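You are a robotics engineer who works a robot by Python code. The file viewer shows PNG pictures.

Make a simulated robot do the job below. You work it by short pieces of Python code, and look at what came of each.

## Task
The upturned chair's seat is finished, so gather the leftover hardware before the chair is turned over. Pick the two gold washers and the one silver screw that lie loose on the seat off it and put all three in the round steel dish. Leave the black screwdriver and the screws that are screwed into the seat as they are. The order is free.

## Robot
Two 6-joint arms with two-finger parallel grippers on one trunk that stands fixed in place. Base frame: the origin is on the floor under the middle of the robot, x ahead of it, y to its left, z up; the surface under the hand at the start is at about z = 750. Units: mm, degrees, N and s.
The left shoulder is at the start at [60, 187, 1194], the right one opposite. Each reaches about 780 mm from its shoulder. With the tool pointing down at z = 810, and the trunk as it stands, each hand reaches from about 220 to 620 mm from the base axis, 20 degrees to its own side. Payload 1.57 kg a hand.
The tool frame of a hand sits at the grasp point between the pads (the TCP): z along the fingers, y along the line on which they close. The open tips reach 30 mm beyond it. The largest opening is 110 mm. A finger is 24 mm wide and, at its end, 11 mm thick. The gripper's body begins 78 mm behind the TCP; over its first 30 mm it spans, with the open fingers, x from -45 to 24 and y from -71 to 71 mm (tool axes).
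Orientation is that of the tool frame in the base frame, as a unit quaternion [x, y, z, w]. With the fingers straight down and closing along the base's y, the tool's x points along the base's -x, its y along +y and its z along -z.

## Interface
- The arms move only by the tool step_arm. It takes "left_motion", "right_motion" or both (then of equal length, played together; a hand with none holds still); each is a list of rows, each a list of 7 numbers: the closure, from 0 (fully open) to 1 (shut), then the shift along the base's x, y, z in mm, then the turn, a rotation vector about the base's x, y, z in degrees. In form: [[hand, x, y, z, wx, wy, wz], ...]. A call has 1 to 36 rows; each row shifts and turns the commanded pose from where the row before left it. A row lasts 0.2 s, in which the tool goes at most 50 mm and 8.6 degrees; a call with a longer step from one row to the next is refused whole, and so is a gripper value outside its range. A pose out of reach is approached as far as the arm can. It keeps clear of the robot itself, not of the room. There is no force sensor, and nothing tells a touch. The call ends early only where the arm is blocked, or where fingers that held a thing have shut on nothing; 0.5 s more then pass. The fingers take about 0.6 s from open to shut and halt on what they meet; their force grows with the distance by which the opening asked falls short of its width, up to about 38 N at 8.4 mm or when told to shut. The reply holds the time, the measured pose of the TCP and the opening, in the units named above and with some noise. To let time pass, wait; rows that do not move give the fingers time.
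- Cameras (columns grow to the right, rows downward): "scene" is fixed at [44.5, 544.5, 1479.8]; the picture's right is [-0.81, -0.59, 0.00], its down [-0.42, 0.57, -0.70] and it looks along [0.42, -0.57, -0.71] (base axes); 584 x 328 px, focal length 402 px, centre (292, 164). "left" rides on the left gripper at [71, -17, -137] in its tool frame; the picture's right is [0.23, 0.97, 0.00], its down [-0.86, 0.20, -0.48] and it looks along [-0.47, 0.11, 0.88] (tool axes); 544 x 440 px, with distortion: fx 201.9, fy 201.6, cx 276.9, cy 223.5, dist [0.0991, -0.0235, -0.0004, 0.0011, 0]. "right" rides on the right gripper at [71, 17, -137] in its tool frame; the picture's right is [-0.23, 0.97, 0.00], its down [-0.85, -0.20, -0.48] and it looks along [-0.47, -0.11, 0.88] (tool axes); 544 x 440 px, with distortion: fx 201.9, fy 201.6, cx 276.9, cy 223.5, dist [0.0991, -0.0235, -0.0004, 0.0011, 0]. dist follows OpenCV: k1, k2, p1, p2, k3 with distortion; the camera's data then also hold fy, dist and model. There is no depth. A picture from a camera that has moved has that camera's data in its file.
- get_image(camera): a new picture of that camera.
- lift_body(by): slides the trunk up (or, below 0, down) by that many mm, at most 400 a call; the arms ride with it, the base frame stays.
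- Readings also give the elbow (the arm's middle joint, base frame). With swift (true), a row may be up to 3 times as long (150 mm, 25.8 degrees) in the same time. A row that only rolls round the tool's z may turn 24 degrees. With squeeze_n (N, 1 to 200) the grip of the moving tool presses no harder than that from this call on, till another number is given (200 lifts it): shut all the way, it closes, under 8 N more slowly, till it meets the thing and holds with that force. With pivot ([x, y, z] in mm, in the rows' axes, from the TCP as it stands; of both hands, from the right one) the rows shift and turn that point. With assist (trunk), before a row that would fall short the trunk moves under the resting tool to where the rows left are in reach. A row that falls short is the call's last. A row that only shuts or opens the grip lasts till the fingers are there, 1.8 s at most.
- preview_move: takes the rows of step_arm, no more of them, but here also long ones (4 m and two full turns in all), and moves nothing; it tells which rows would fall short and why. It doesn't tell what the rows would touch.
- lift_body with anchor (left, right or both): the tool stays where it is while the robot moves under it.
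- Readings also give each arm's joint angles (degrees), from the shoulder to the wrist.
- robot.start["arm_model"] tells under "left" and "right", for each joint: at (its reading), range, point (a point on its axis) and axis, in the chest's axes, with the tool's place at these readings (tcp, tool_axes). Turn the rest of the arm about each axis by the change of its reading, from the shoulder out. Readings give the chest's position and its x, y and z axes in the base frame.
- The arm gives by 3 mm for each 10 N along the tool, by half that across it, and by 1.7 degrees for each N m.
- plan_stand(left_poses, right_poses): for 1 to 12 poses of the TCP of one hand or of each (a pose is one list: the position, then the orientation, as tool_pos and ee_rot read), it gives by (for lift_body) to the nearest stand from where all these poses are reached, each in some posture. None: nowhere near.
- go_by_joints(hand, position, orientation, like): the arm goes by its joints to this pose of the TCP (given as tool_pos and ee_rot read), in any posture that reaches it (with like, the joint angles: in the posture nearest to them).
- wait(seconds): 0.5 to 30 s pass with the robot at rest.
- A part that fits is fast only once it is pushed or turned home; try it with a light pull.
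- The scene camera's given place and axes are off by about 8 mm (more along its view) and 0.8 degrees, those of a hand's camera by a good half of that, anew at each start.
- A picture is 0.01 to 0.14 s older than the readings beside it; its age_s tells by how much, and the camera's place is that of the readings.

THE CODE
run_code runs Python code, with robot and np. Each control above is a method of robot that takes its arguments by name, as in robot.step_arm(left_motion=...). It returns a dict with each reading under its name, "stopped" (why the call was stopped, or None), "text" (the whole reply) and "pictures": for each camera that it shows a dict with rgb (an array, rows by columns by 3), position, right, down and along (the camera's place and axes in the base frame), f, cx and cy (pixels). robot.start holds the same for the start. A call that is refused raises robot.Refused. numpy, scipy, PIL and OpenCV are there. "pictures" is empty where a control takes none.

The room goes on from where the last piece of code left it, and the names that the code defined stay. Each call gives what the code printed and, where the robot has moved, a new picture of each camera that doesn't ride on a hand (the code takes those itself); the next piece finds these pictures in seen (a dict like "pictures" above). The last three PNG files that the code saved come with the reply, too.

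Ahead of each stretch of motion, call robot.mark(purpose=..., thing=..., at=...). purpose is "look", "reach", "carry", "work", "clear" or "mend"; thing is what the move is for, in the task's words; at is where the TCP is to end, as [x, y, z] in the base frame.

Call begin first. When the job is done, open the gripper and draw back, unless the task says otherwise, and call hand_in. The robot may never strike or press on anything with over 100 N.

Request:
begin()

```text
The code runs in /workdir/runs/start0.
time_s: 0.0
left_tool_pos: [401.1, 288.7, 1131.9]
left_ee_rot: [0.0, 1.0, -0.001, 0.0]
left_width: 110.1
left_joint angles: [16.6, 16.8, 0.0, 99.7, 0.0, 63.5, -16.6]
left_elbow: [169.7, 220.3, 1458.6]
right_tool_pos: [458.7, -98.5, 1089.5]
right_ee_rot: [0.0, 1.0, 0.0, -0.001]
right_width: 110.0
right_joint angles: [-12.6, 29.8, 0.0, 89.2, 0.0, 61.0, 12.6]
right_elbow: [225.5, -150.0, 1425.8]
trunk travel left (down, up): [-722.0, 268.0]
chest position: [1.9, 0.4, 1194.5]
chest axes: [[1.0, 0.0, -0.0013], [0.0, 1.0, -0.0005], [0.0013, 0.0005, 1.0]]
at 0 s; pictures: scene
```

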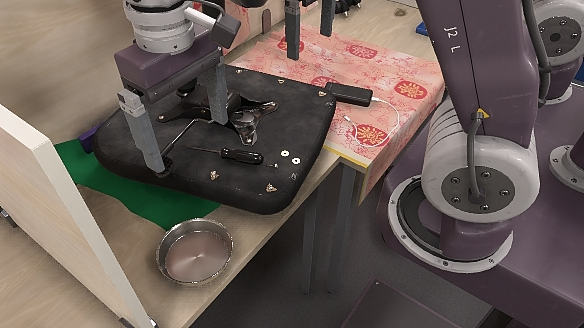

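```python
from PIL import Image
import cv2
print(robot.start.keys())
print(robot.start['arm_model'])
P={}
for c in ['scene','left','right']:
    r=robot.get_image(camera=c)
    p=r['pictures'][c];P[c]=p
    print(c,{k:v for k,v in p.items() if k!='rgb'})
    im=Image.fromarray(p['rgb']); im=im.resize((im.width*2,im.height*2),Image.LANCZOS); im.save(c+'0.png')
```

```text
dict_keys(['stopped', 'text', 'time_s', 'left_tool_pos', 'left_ee_rot', 'left_width', 'left_joint angles', 'left_elbow', 'right_tool_pos', 'right_ee_rot', 'right_width', 'right_joint angles', 'right_elbow', 'trunk travel left (down, up)', 'chest position', 'chest axes', 'pictures', 'arm_model'])
{'left': {'at': [16.64, 16.75, 0.0, 99.74, -0.03, 63.47, -16.62], 'range': [[-129.0, 129.0], [-18.0, 155.0], [0.0, 0.0], [2.0, 147.0], [-164.0, 164.0], [-55.0, 115.0], [-172.0, 172.0]], 'point': [[58.6, 186.8, -99.5], [58.4, 186.8, 0.5], [82.0, 193.8, 82.6], [167.6, 219.4, 264.6], [250.9, 244.2, 258.7], [397.5, 288.1, 182.7], [397.6, 288.2, 112.7]], 'axis': [[-0.0013, -0.0005, 1.0], [-0.2864, 0.9581, 0.0001], [0.0, 0.0, 0.0], [-0.2864, 0.9581, 0.0001], [-0.8581, -0.2565, 0.4448], [-0.2862, 0.9582, 0.0006], [-0.0017, -0.0011, 1.0]], 'slides': [False, False, False, False, False, False, False], 'tcp': [397.9, 288.4, -60.3], 'tool_axes': [[-1.0, -0.0002, -0.0017], [-0.0002, 1.0, 0.0011], [0.0017, 0.0011, -1.0]]}, 'right': {'at': [-12.55, 29.8, 0.0, 89.16, -0.01, 61.01, 12.56], 'range': [[-129.0, 129.0], [-18.0, 155.0], [0.0, 0.0], [2.0, 147.0], [-164.0, 164.0], [-55.0, 115.0], [-172.0, 172.0]], 'point': [[58.6, -187.9, -99.7], [58.4, -188.0, 0.3], [99.9, -178.8, 74.7], [225.0, -150.9, 231.9], [309.5, -132.1, 222.2], [455.5, -99.6, 139.7], [455.7, -99.6, 69.7]], 'axis': [[0.0013, 0.0005, -1.0], [-0.2173, 0.9761, 0.0002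], [0.0, 0.0, 0.0], [-0.2173, 0.9761, 0.0002], [0.8546, 0.1904, -0.4831], [-0.2174, 0.9761, 0.0001], [0.0017, 0.0005, -1.0]], 'slides': [False, False, False, False, False, False, False], 'tcp': [456.0, -99.5, -103.3], 'tool_axes': [[-1.0, 0.0, -0.0017], [0.0, 1.0, 0.0005], [0.0017, 0.0005, -1.0]]}}
scene {'position': array([  44.5,  544.5, 1479.8]), 'right': array([-0.8062, -0.5917,  0.    ]), 'down': array([-0.421 ,  0.5736, -0.7026]), 'along': array([ 0.4157, -0.5664, -0.7116]), 'f': 402.1, 'cx': 292.0, 'cy': 164.0, 'age_s': 0.039}
left {'position': array([ 330.4,  273.6, 1269.5]), 'right': array([-2.271e-01,  9.739e-01,  2.000e-04]), 'down': array([0.8557, 0.1995, 0.4775]), 'along': array([ 0.465 ,  0.1086, -0.8787]), 'f': 201.9, 'cx': 276.9, 'cy': 223.5, 'fy': 201.6, 'dist': array([ 0.0991, -0.0235, -0.0004,  0.0011,  0.    ]), 'model': 'radial', 'age_s': 0.022}
right {'position': array([ 390. ,  -82.6, 1225.6]), 'right': array([ 2.271e-01,  9.738e-01, -5.000e-04]), 'down': array([ 0.8557, -0.1994,  0.4775]), 'along': array([ 0.4649, -0.1089, -0.8786]), 'f': 201.9, 'cx': 276.9, 'cy': 223.5, 'fy': 201.6, 'dist': array([ 0.0991, -0.0235, -0.0004,  0.0011,  0.    ]), 'model': 'radial', 'age_s': 0.023}
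at 0 s; pictures: scene0.png, left0.png, right0.png
```

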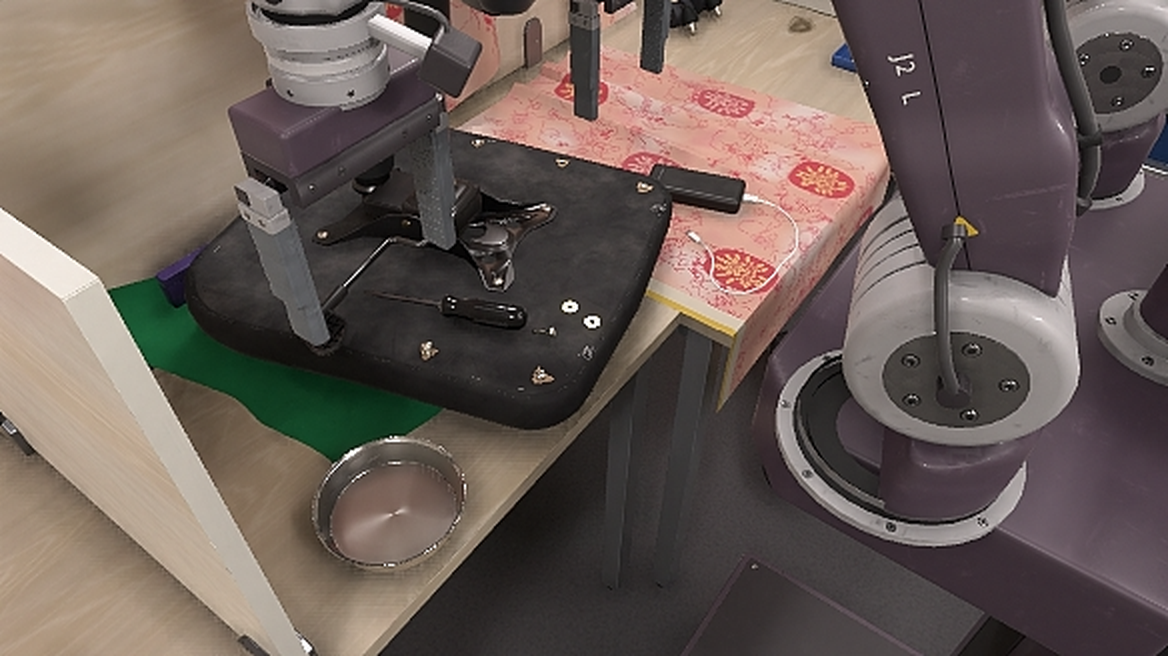

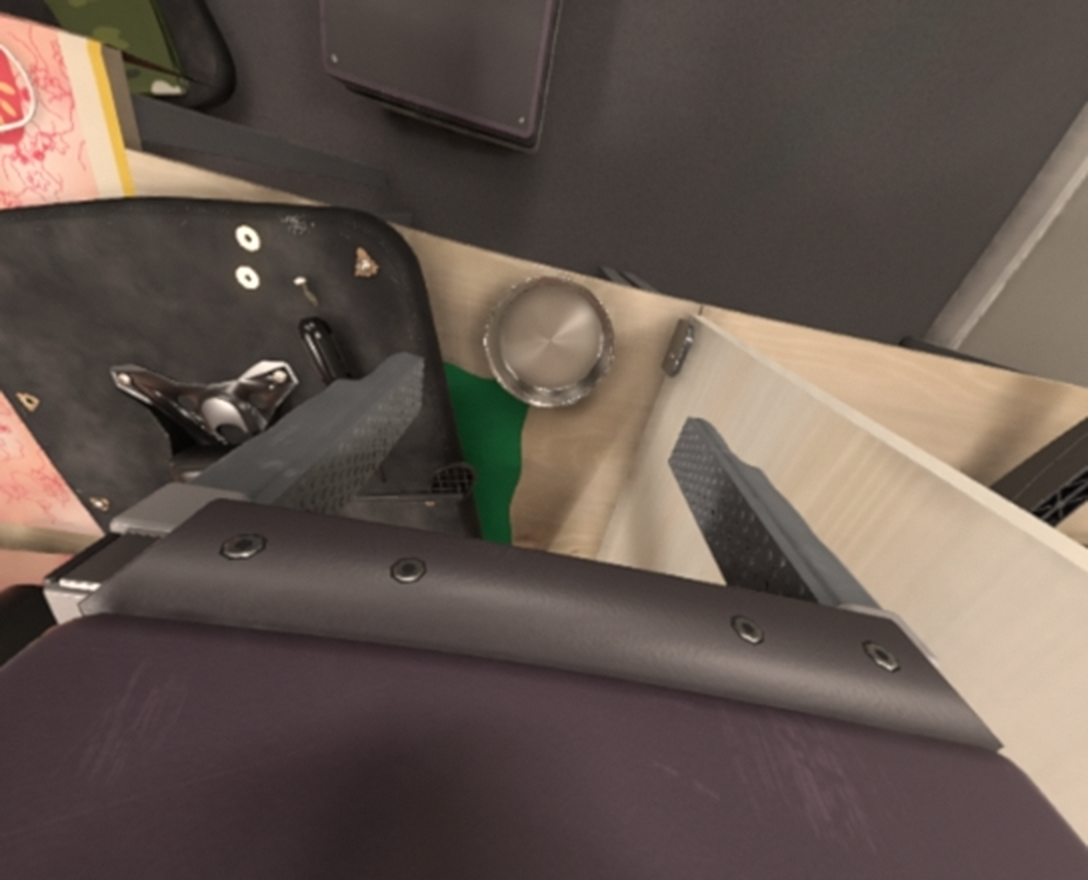

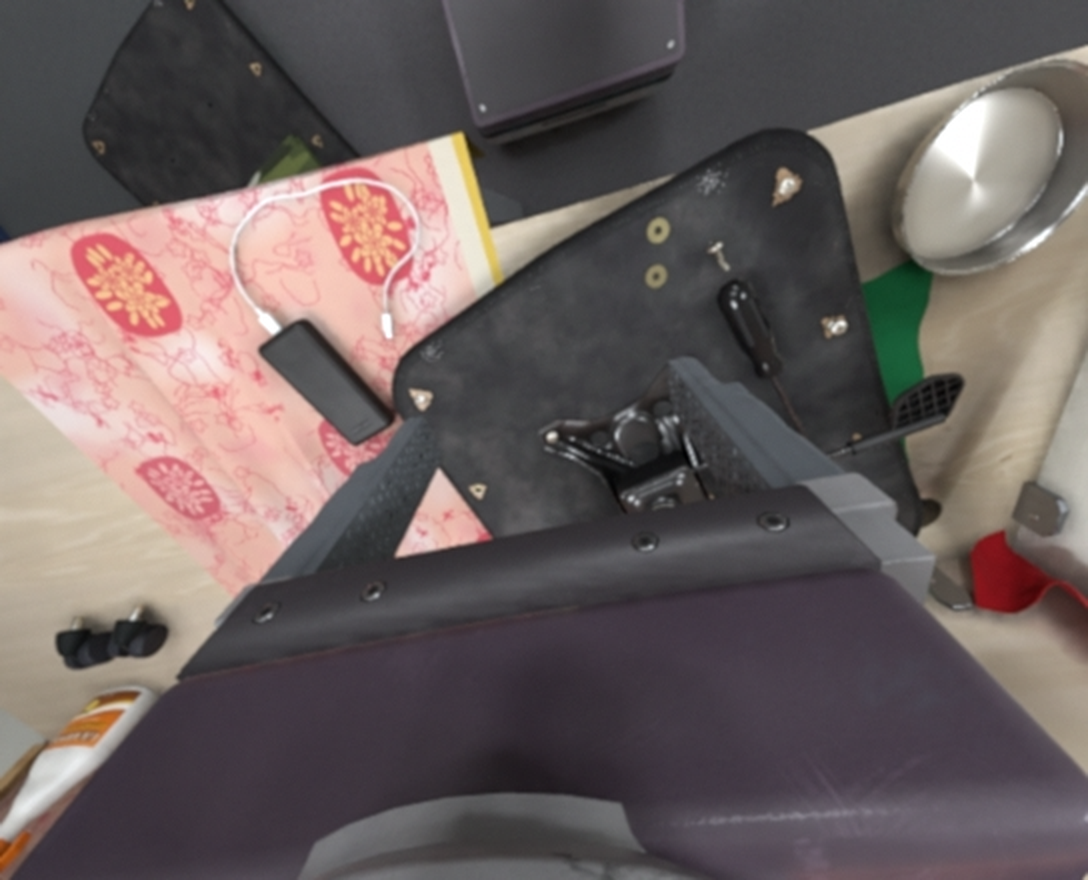

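```python
def ray(p,u,v):
    if 'dist' in p:
        K=np.array([[p['f'],0,p['cx']],[0,p['fy'],p['cy']],[0,0,1]])
        xy=cv2.undistortPointsIter(np.array([[[u,v]]],float),K,np.array(p['dist']),None,None,(3,100,1e-9))[0,0]
    else: xy=[(u-p['cx'])/p['f'],(v-p['cy'])/p['f']]
    d=p['right']*xy[0]+p['down']*xy[1]+p['along']
    return np.array(p['position']),d/np.linalg.norm(d)
def onz(p,u,v,z):
    o,d=ray(p,u,v);return o+d*(z-o[2])/d[2]
def tri(obs):
    A=np.zeros((3,3));b=np.zeros(3);R=[]
    for p,u,v in obs:
        o,d=ray(p,u,v);M=np.eye(3)-np.outer(d,d);A+=M;b+=M@o;R.append((M,o))
    x=np.linalg.solve(A,b)
    return x,[round(float(np.linalg.norm(M@(x-o))),1) for M,o in R]
def proj(p,X):
    X=np.atleast_2d(X)-p['position']
    c=np.stack([X@p['right'],X@p['down'],X@p['along']],1)
    K=np.array([[p['f'],0,p['cx']],[0,p.get('fy',p['f']),p['cy']],[0,0,1]])
    return cv2.projectPoints(c,np.zeros(3),np.zeros(3),K,np.array(p.get('dist',np.zeros(5))))[0][:,0]
def crop(p,x0,y0,x1,y1,s,name,gamma=1):
    a=p['rgb'][y0:y1,x0:x1]
    a=(255*(a/255.)**gamma).astype(np.uint8)
    im=Image.fromarray(a).resize(((x1-x0)*s,(y1-y0)*s),Image.BICUBIC); im.save(name); return im
np.set_printoptions(precision=1,suppress=True)
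crop(P['scene'],200,120,320,210,9,'a.png',.7)
crop(P['left'],90,90,210,190,9,'b.png',.7)
crop(P['right'],300,80,430,200,8,'c.png',.7)
```

```text
at 0 s; pictures: a.png, b.png, c.png
```

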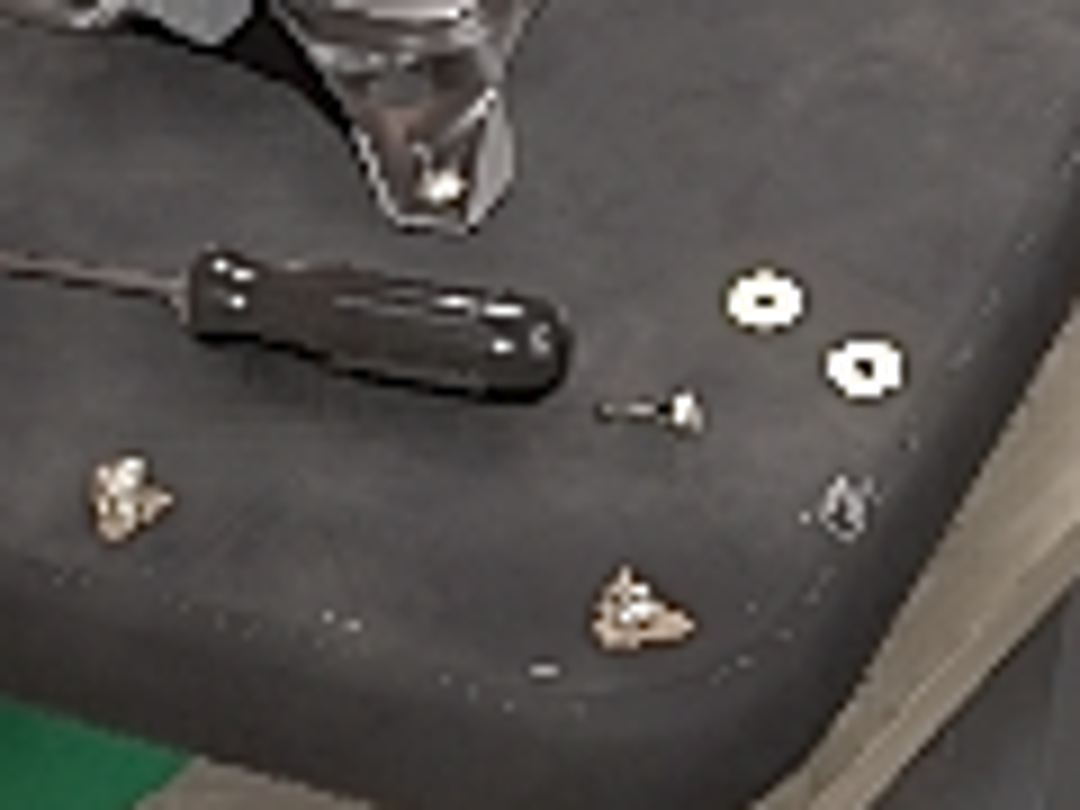

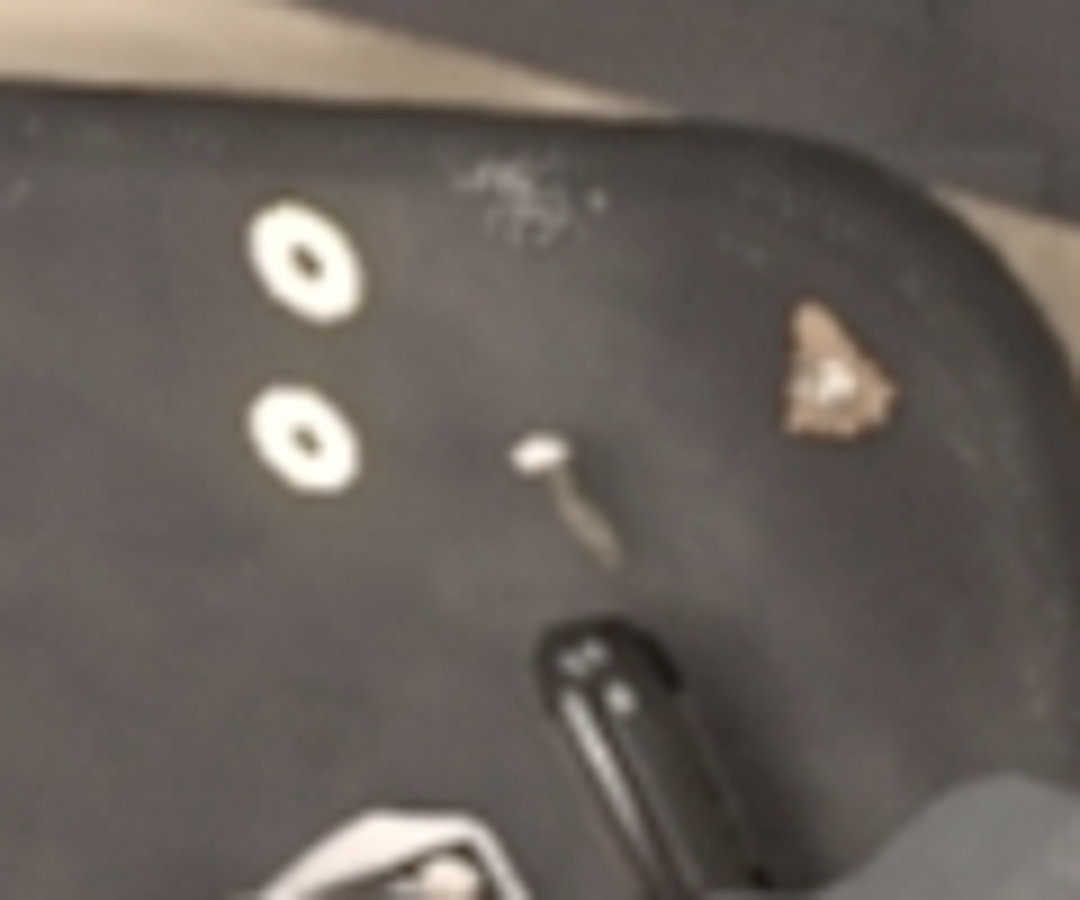

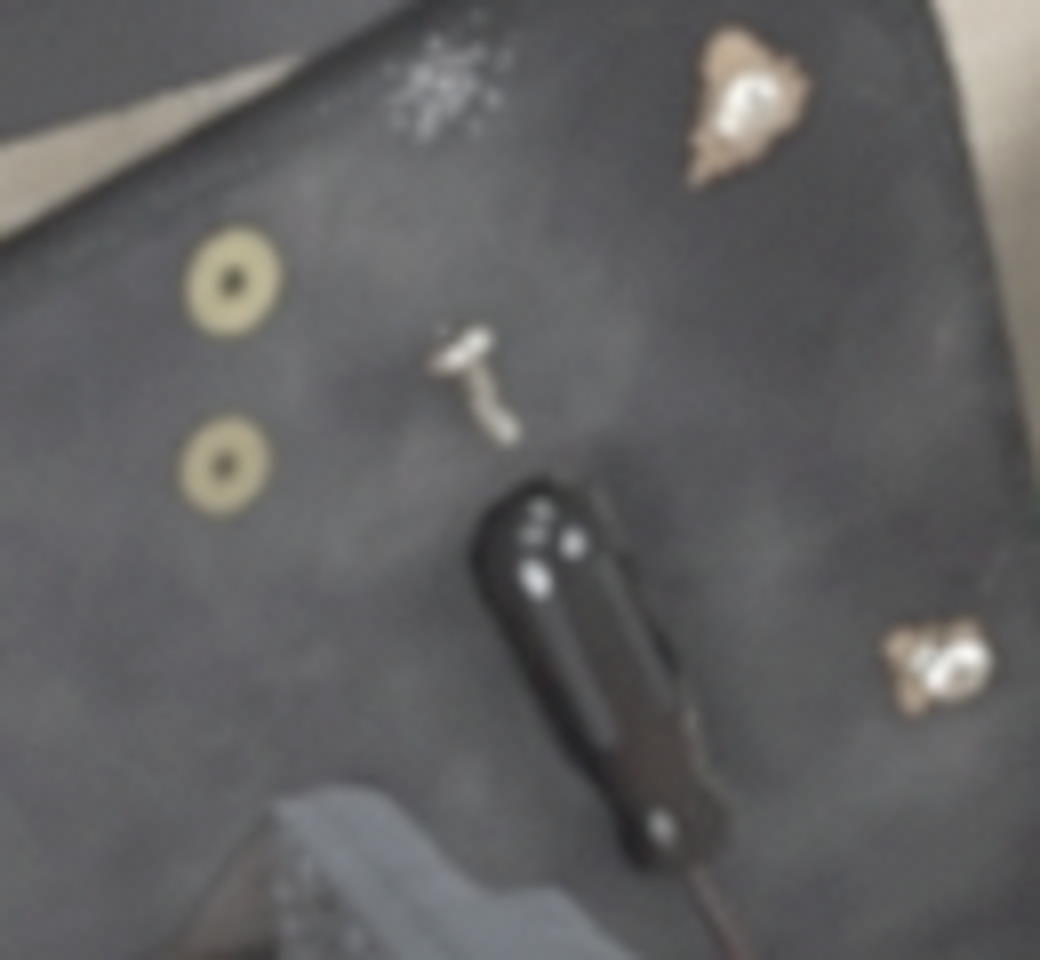

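```python
S=lambda u,v:(P['scene'],200+u/9-.5,120+v/9-.5)
L=lambda u,v:(P['left'],90+u/9-.5,90+v/9-.5)
R_=lambda u,v:(P['right'],300+u/8-.5,80+v/8-.5)
obs0={'w1':[S(865,367),L(305,261),R_(233,281)],'w2':[S(765,300),L(304,439),R_(225,465)],
'head':[S(686,412),L(540,453),R_(463,350)],'tip':[S(598,411),L(616,562),R_(514,441)],
'f1':[S(636,605),L(830,383),R_(748,104)],'sd':[S(572,350),L(585,622),R_(525,485)]}
for k,o in obs0.items(): print(k,*tri(o),*tri(o[1:]))
S2=lambda u,v:(P['scene'],u/2-.5,v/2-.5)
L2=lambda u,v:(P['left'],u/2-.5,v/2-.5)
R2=lambda u,v:(P['right'],u/2-.5,v/2-.5)
print('dish',*tri([S2(395,512),L2(550,342),R2(975,181)]))
print('plate screw',*tri([S2(549,214),L2(123,380),R2(552,437)]))
print('plate screw',*tri([S2(498,281),L2(280,377)]))
print('lever',*tri([S2(328,333),L2(452,480),R2(928,402)]))
for z in (790,800,810):
  print(z,[onz(*L2(u,v),z) for u,v in [(485,342),(614,342),(550,276),(550,407)]])
  print(z,[onz(*S2(u,v),z) for u,v in [(312,510),(467,495),(400,437),(380,570)]])
print('board',onz(*L2(697,316),750),onz(*S2(300,655),750))
```

```text
w1 [418.4   4.  827. ] [10.1, 6.6, 3.8] [414.4   0.6 827.9] [1.5, 1.5]
w2 [453.9  -1.  826.7] [10.3, 6.5, 4.0] [449.5  -4.2 828.5] [1.1, 1.1]
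head [442.8  48.2 831.7] [9.3, 6.2, 3.3] [438.8  45.1 833.2] [1.2, 1.2]
tip [463.3  59.5 828. ] [8.5, 6.0, 2.6] [459.6  56.8 828.8] [1.6, 1.6]
f1 [414.1 104.6 827.6] [9.4, 5.7, 3.9] [410.3 101.7 826.8] [1.1, 1.1]
sd [472.5  57.7 841.4] [8.5, 4.0, 4.7] [468.9  55.3 840.5] [0.4, 0.4]
dish [458.6 297.4 757.9] [8.1, 3.6, 4.6]
plate screw [ 589.6 -131.   826.5] [9.4, 8.0, 2.6]
plate screw [539.   32.8 849.2] [6.6, 6.6]
lever [619.5 217.5 859.5] [6.5, 3.7, 4.2]
790 [array([464.7, 220.9, 790. ]), array([430.4, 368.3, 790. ]), array([378.8, 279.5, 790. ]), array([527.3, 313.3, 790. ])]
790 [array([516.1, 357. , 790. ]), array([404.5, 253.7, 790. ]), array([510.6, 242.2, 790. ]), array([414.8, 362.2, 790. ])]
800 [array([461.9, 222. , 800. ]), array([428.3, 366.3, 800. ]), array([377.8, 279.4, 800. ]), array([523.2, 312.5, 800. ])]
800 [array([509.3, 359.7, 800. ]), array([399.3, 257.9, 800. ]), array([503.9, 246.5, 800. ]), array([409.4, 364.9, 800. ])]
810 [array([459.1, 223.1, 810. ]), array([426.2, 364.3, 810. ]), array([376.8, 279.3, 810. ]), array([519.1, 311.6, 810. ])]
810 [array([502.4, 362.4, 810. ]), array([394.1, 262.1, 810. ]), array([497.1, 250.9, 810. ]), array([404.1, 367.5, 810. ])]
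board [387.2 465.  750. ] [433.2 453.5 750. ]
at 0 s; pictures: none, as the robot has not moved
```

```python
from scipy.spatial.transform import Rotation as Rot
from scipy.interpolate import CubicSpline
def bez(pts,n):
    pts=np.array(pts,float); t=np.linspace(0,1,400)[:,None]
    c=[p[None,:]*np.ones_like(t) for p in pts]
    while len(c)>1: c=[c[i]*(1-t)+c[i+1]*t for i in range(len(c)-1)]
    c=c[0]; s=np.r_[0,np.cumsum(np.linalg.norm(np.diff(c,axis=0),axis=1))]+np.arange(400)*1e-9
    e=(1-np.cos(np.linspace(0,np.pi,n+1)))/2
    return np.stack([np.interp(e*s[-1],s,c[:,i]) for i in range(3)],1),e
def rows(pts,n,g0,g1,rv=(0,0,0)):
    c,e=bez(pts,n); rv=np.array(rv,float)
    return [[float(g0+(g1-g0)*e[i+1]),*map(float,c[i+1]-c[i]),*map(float,rv*(e[i+1]-e[i]))] for i in range(n)]
G=lambda w:1-w/110
cmd=np.array([401.1,288.7,1131.9])
tgt=np.array([416,2,950.])
lm=rows([cmd,[410,60,1090],tgt],13,0,G(42))
rm=rows([[458.7,-98.5,1089.5],[450,-250,1089.5]],8,0,0)+[[0]*7]*5
print(robot.preview_move(left_motion=lm,right_motion=rm)['text'])
print([onz(*L2(u,v),750) for u,v in [(697,316),(600,550)]], onz(*S2(20,440),750))
print(robot.plan_stand(left_poses=[[416,2,856,0,1,0,0],[455,295,800,0,1,0,0]])['text'])
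```

```text
every row is in reach
[array([387.2, 465. , 750. ]), array([778.7, 456.3, 750. ])] [878.5 479.9 750. ]
by: 0.0
at 0 s; pictures: scene
```

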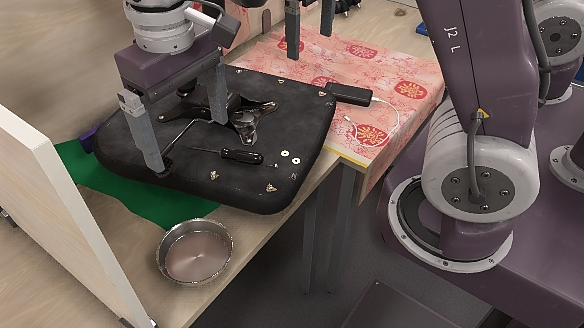

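```python
shots=[]
def snap(name=None):
    r=robot.get_image(camera='left');p=r['pictures']['left']
    p['tp']=np.array(r['left_tool_pos']) if 'left_tool_pos' in r else None
    p['q']=r.get('left_ee_rot');p['w']=r.get('left_width')
    shots.append(p)
    if name: crop(p,0,0,544,440,2,name,.8)
    return p
p0=snap();print(p0['tp'],p0['q'],p0['w'])
robot.mark(purpose='reach',thing='gold washer nearest the seat edge',at=[416,2,857])
r=robot.step_arm(left_motion=lm,right_motion=rm);cmd=tgt.copy();print(r['text'])
p1=snap('a.png')
pr1=robot.get_image(camera='right')['pictures']['right'];crop(pr1,0,0,544,440,2,'b.png',.8)
```

```text
None None None
time_s: 3.8
left_tool_pos: [415.1, 2.8, 951.5]
left_ee_rot: [-0.002, 1.0, 0.002, 0.0]
left_width: 42.9
left_joint angles: [-27.6, 44.1, 0.0, 99.3, -0.1, 36.6, 27.9]
left_elbow: [255.9, 85.2, 1375.5]
right_tool_pos: [448.1, -250.3, 1091.0]
right_ee_rot: [0.0, 1.0, 0.0, -0.001]
right_width: 110.0
right_joint angles: [9.1, 26.7, 0.0, 94.1, 0.0, 59.2, -9.1]
right_elbow: [218.8, -214.1, 1431.7]
left joints allow a turn about the tool's z of: [200.0, -140.0]
right joints allow a turn about the tool's z of: [180.0, -160.0]
trunk travel left (down, up): [-722.0, 268.0]
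chest position: [2.3, -0.8, 1194.5]
chest axes: [[1.0, 0.0, -0.0014], [0.0, 1.0, 0.0007], [0.0014, -0.0007, 1.0]]
at 4 s; pictures: scene, a.png, b.png
```

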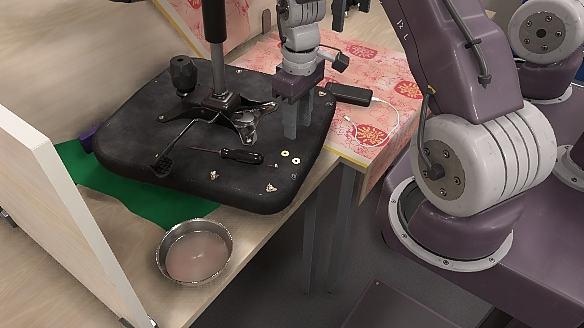

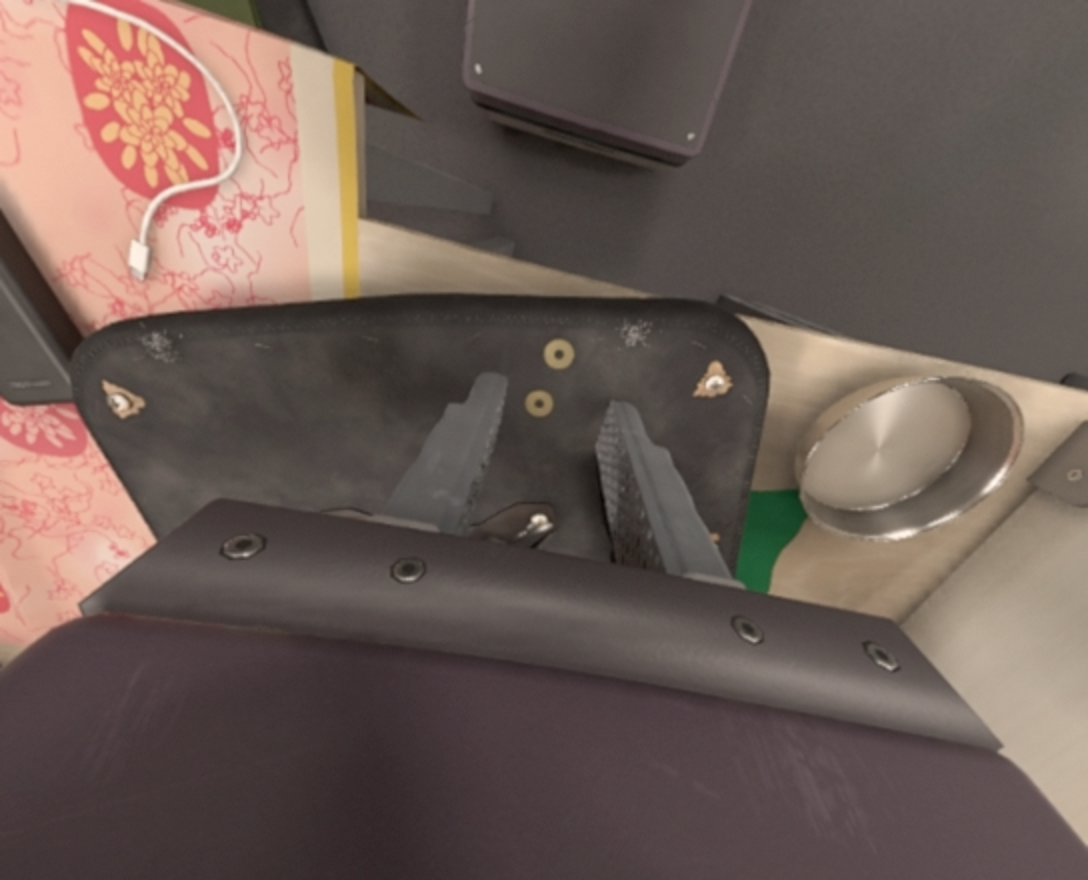

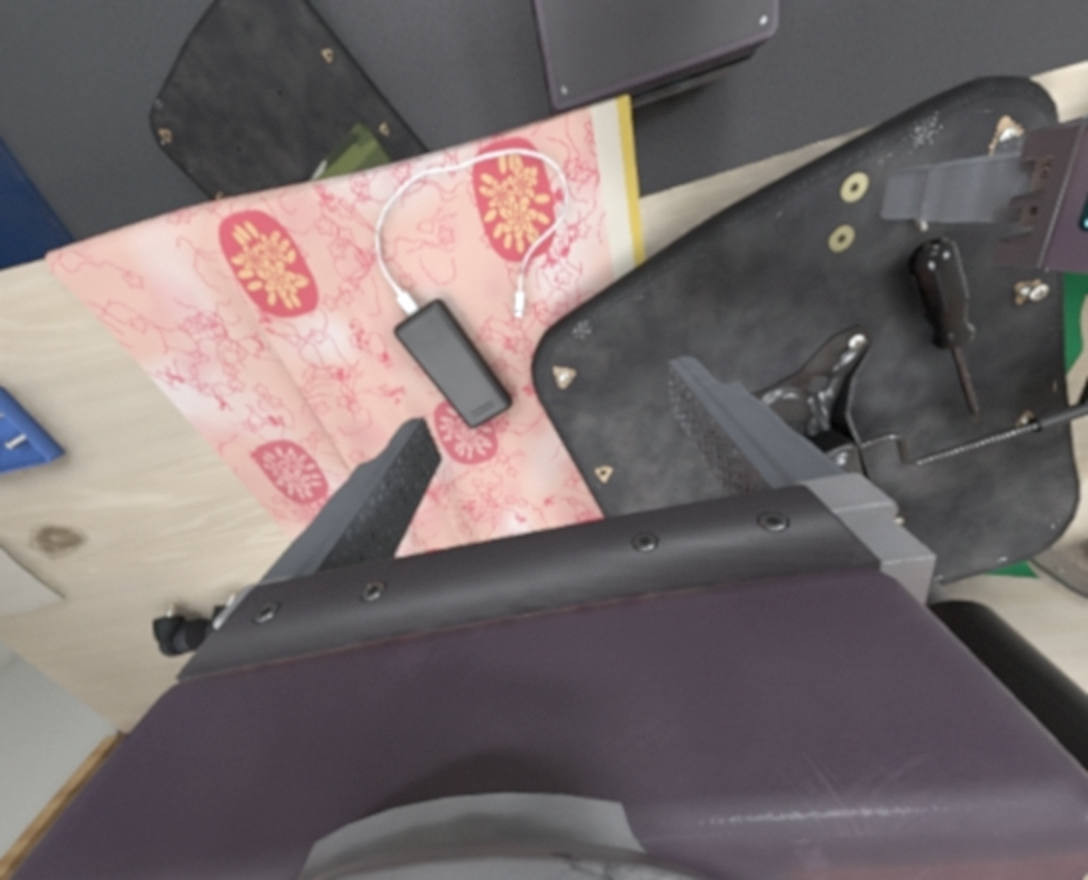

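```python
crop(seen['scene'],80,0,400,230,4,'a.png',.7)
crop(p1,220,150,380,240,8,'b.png',.7)
crop(p0,170,160,390,270,6,'c.png',.7)
for u,v in [(559,354),(539,403),(714,383)]: print(onz(p1,u/2-.5,v/2-.5,828))
T=np.array(r['left_tool_pos']);Rm=Rot.from_quat(r['left_ee_rot']).as_matrix()
r1=r
for x in (12,-12):
  for y in (-21.45,21.45): print(x,y,(proj(p1,T+Rm@[x,y,30])[0]+.5-[220,150])*8)
T=np.array(robot.start['left_tool_pos']);Rm=Rot.from_quat(robot.start['left_ee_rot']).as_matrix()
for x in (12,-12):
  for y in (-55,55): print(x,y,(proj(p0,T+Rm@[x,y,30])[0]+.5-[170,160])*6)
print(p0['position'],p1['position'])
```

```text
[414.2   6.1 828. ]
[450.5   0.7 828. ]
[410.1 111.2 828. ]
12 -21.45 [286.  304.3]
12 21.45 [670.3 390.3]
-12 -21.45 [248.9 501.6]
-12 21.45 [610.5 577.5]
12 -55 [267.4 112.2]
12 55 [1012.8  277.5]
-12 -55 [254.9 268.2]
-12 55 [956.  413.3]
[ 330.4  273.6 1269.5] [ 344.4  -13.8 1088.7]
at 4 s; pictures: a.png, b.png, c.png
```

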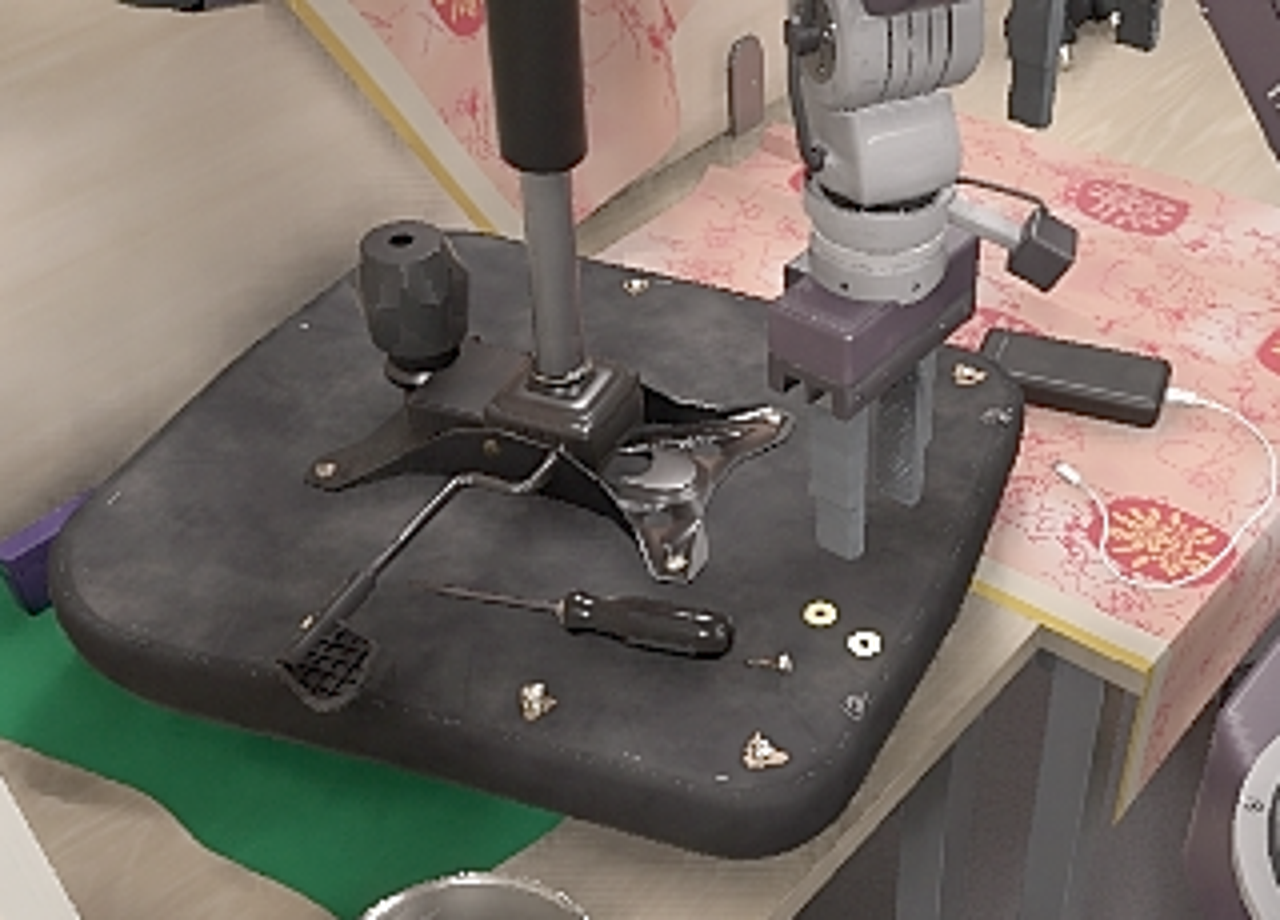

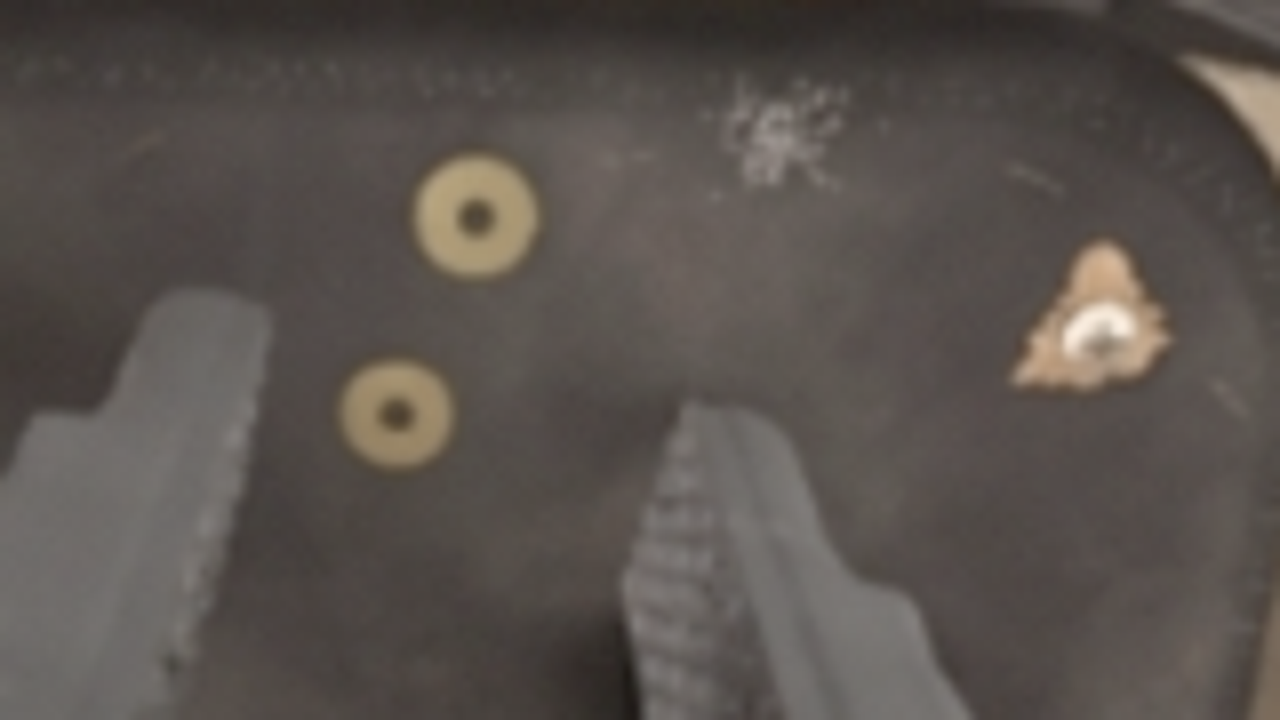

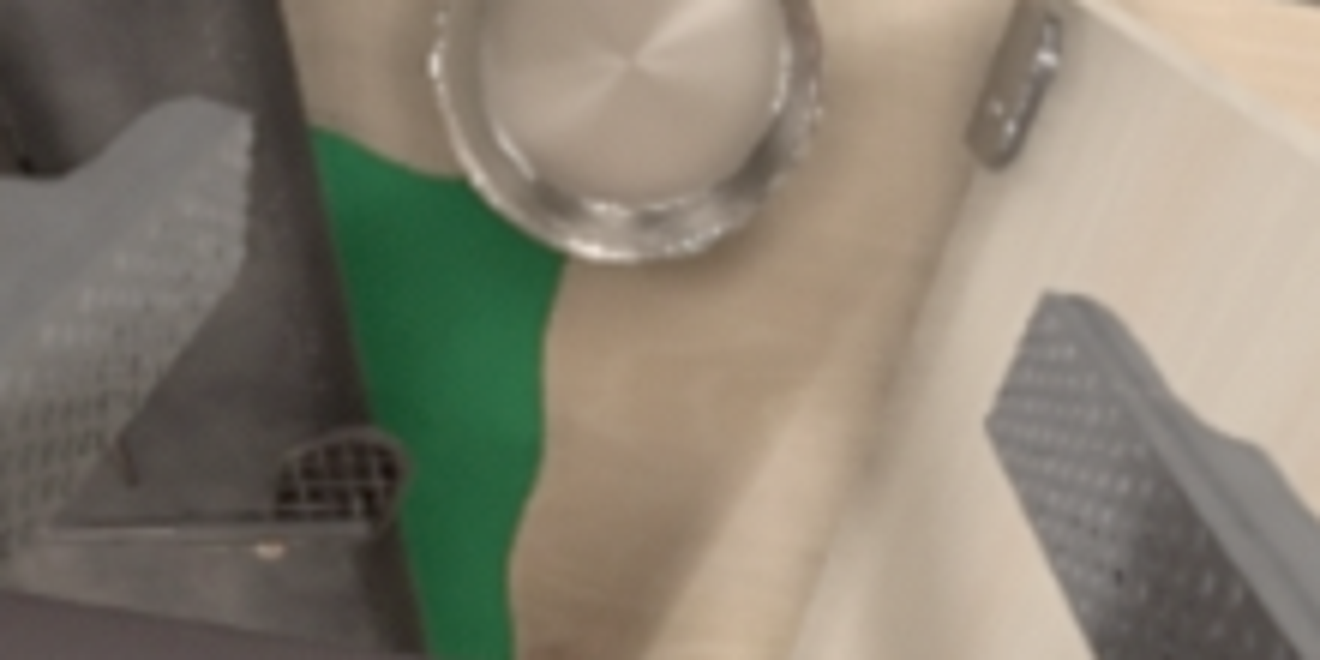

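```python
ps1=seen['scene']
crop(pr1,400,50,544,190,8,'a.png',.7)
crop(pr1,190,160,370,250,7,'b.png',.7)
crop(P['scene'],130,30,340,185,6,'c.png',.7)
def cen(p,u,v,rad):
    a=p['rgb'].astype(float)[...,:2].mean(2)
    for _ in range(3):
        yy,xx=np.mgrid[:a.shape[0],:a.shape[1]];m=(xx-u)**2+(yy-v)**2<rad**2
        lo,hi=np.percentile(a[m],15),np.percentile(a[m],90)
        w=np.clip((a-lo)/(hi-lo)*2-.5,0,1)*m
        u,v=(w*xx).sum()/w.sum(),(w*yy).sum()/w.sum()
    return u,v
np.set_printoptions(precision=2,suppress=True)
for n,(a,b) in {'w1':((123.4,118.5),(279,176.5)),'w2':((123.3,138.3),(269,201))}.items():
    print(n,*tri([(p0,*cen(p0,*a,10)),(p1,*cen(p1,*b,11))]))
for n,(a,b) in {'w1':((328.6,114.6),(427,93)),'w2':((327.6,137.6),(420,119))}.items():
    print(n,*tri([(P['right'],*cen(P['right'],*a,10)),(pr1,*cen(pr1,*b,11))]))
```

```text
w1 [411.92   5.5  835.87] [0.3, 0.3]
w2 [446.72   0.63 836.51] [0.4, 0.4]
w1 [414.4    0.27 832.27] [1.4, 1.4]
w2 [448.7   -4.72 832.58] [1.3, 1.3]
at 4 s; pictures: a.png, b.png, c.png
```

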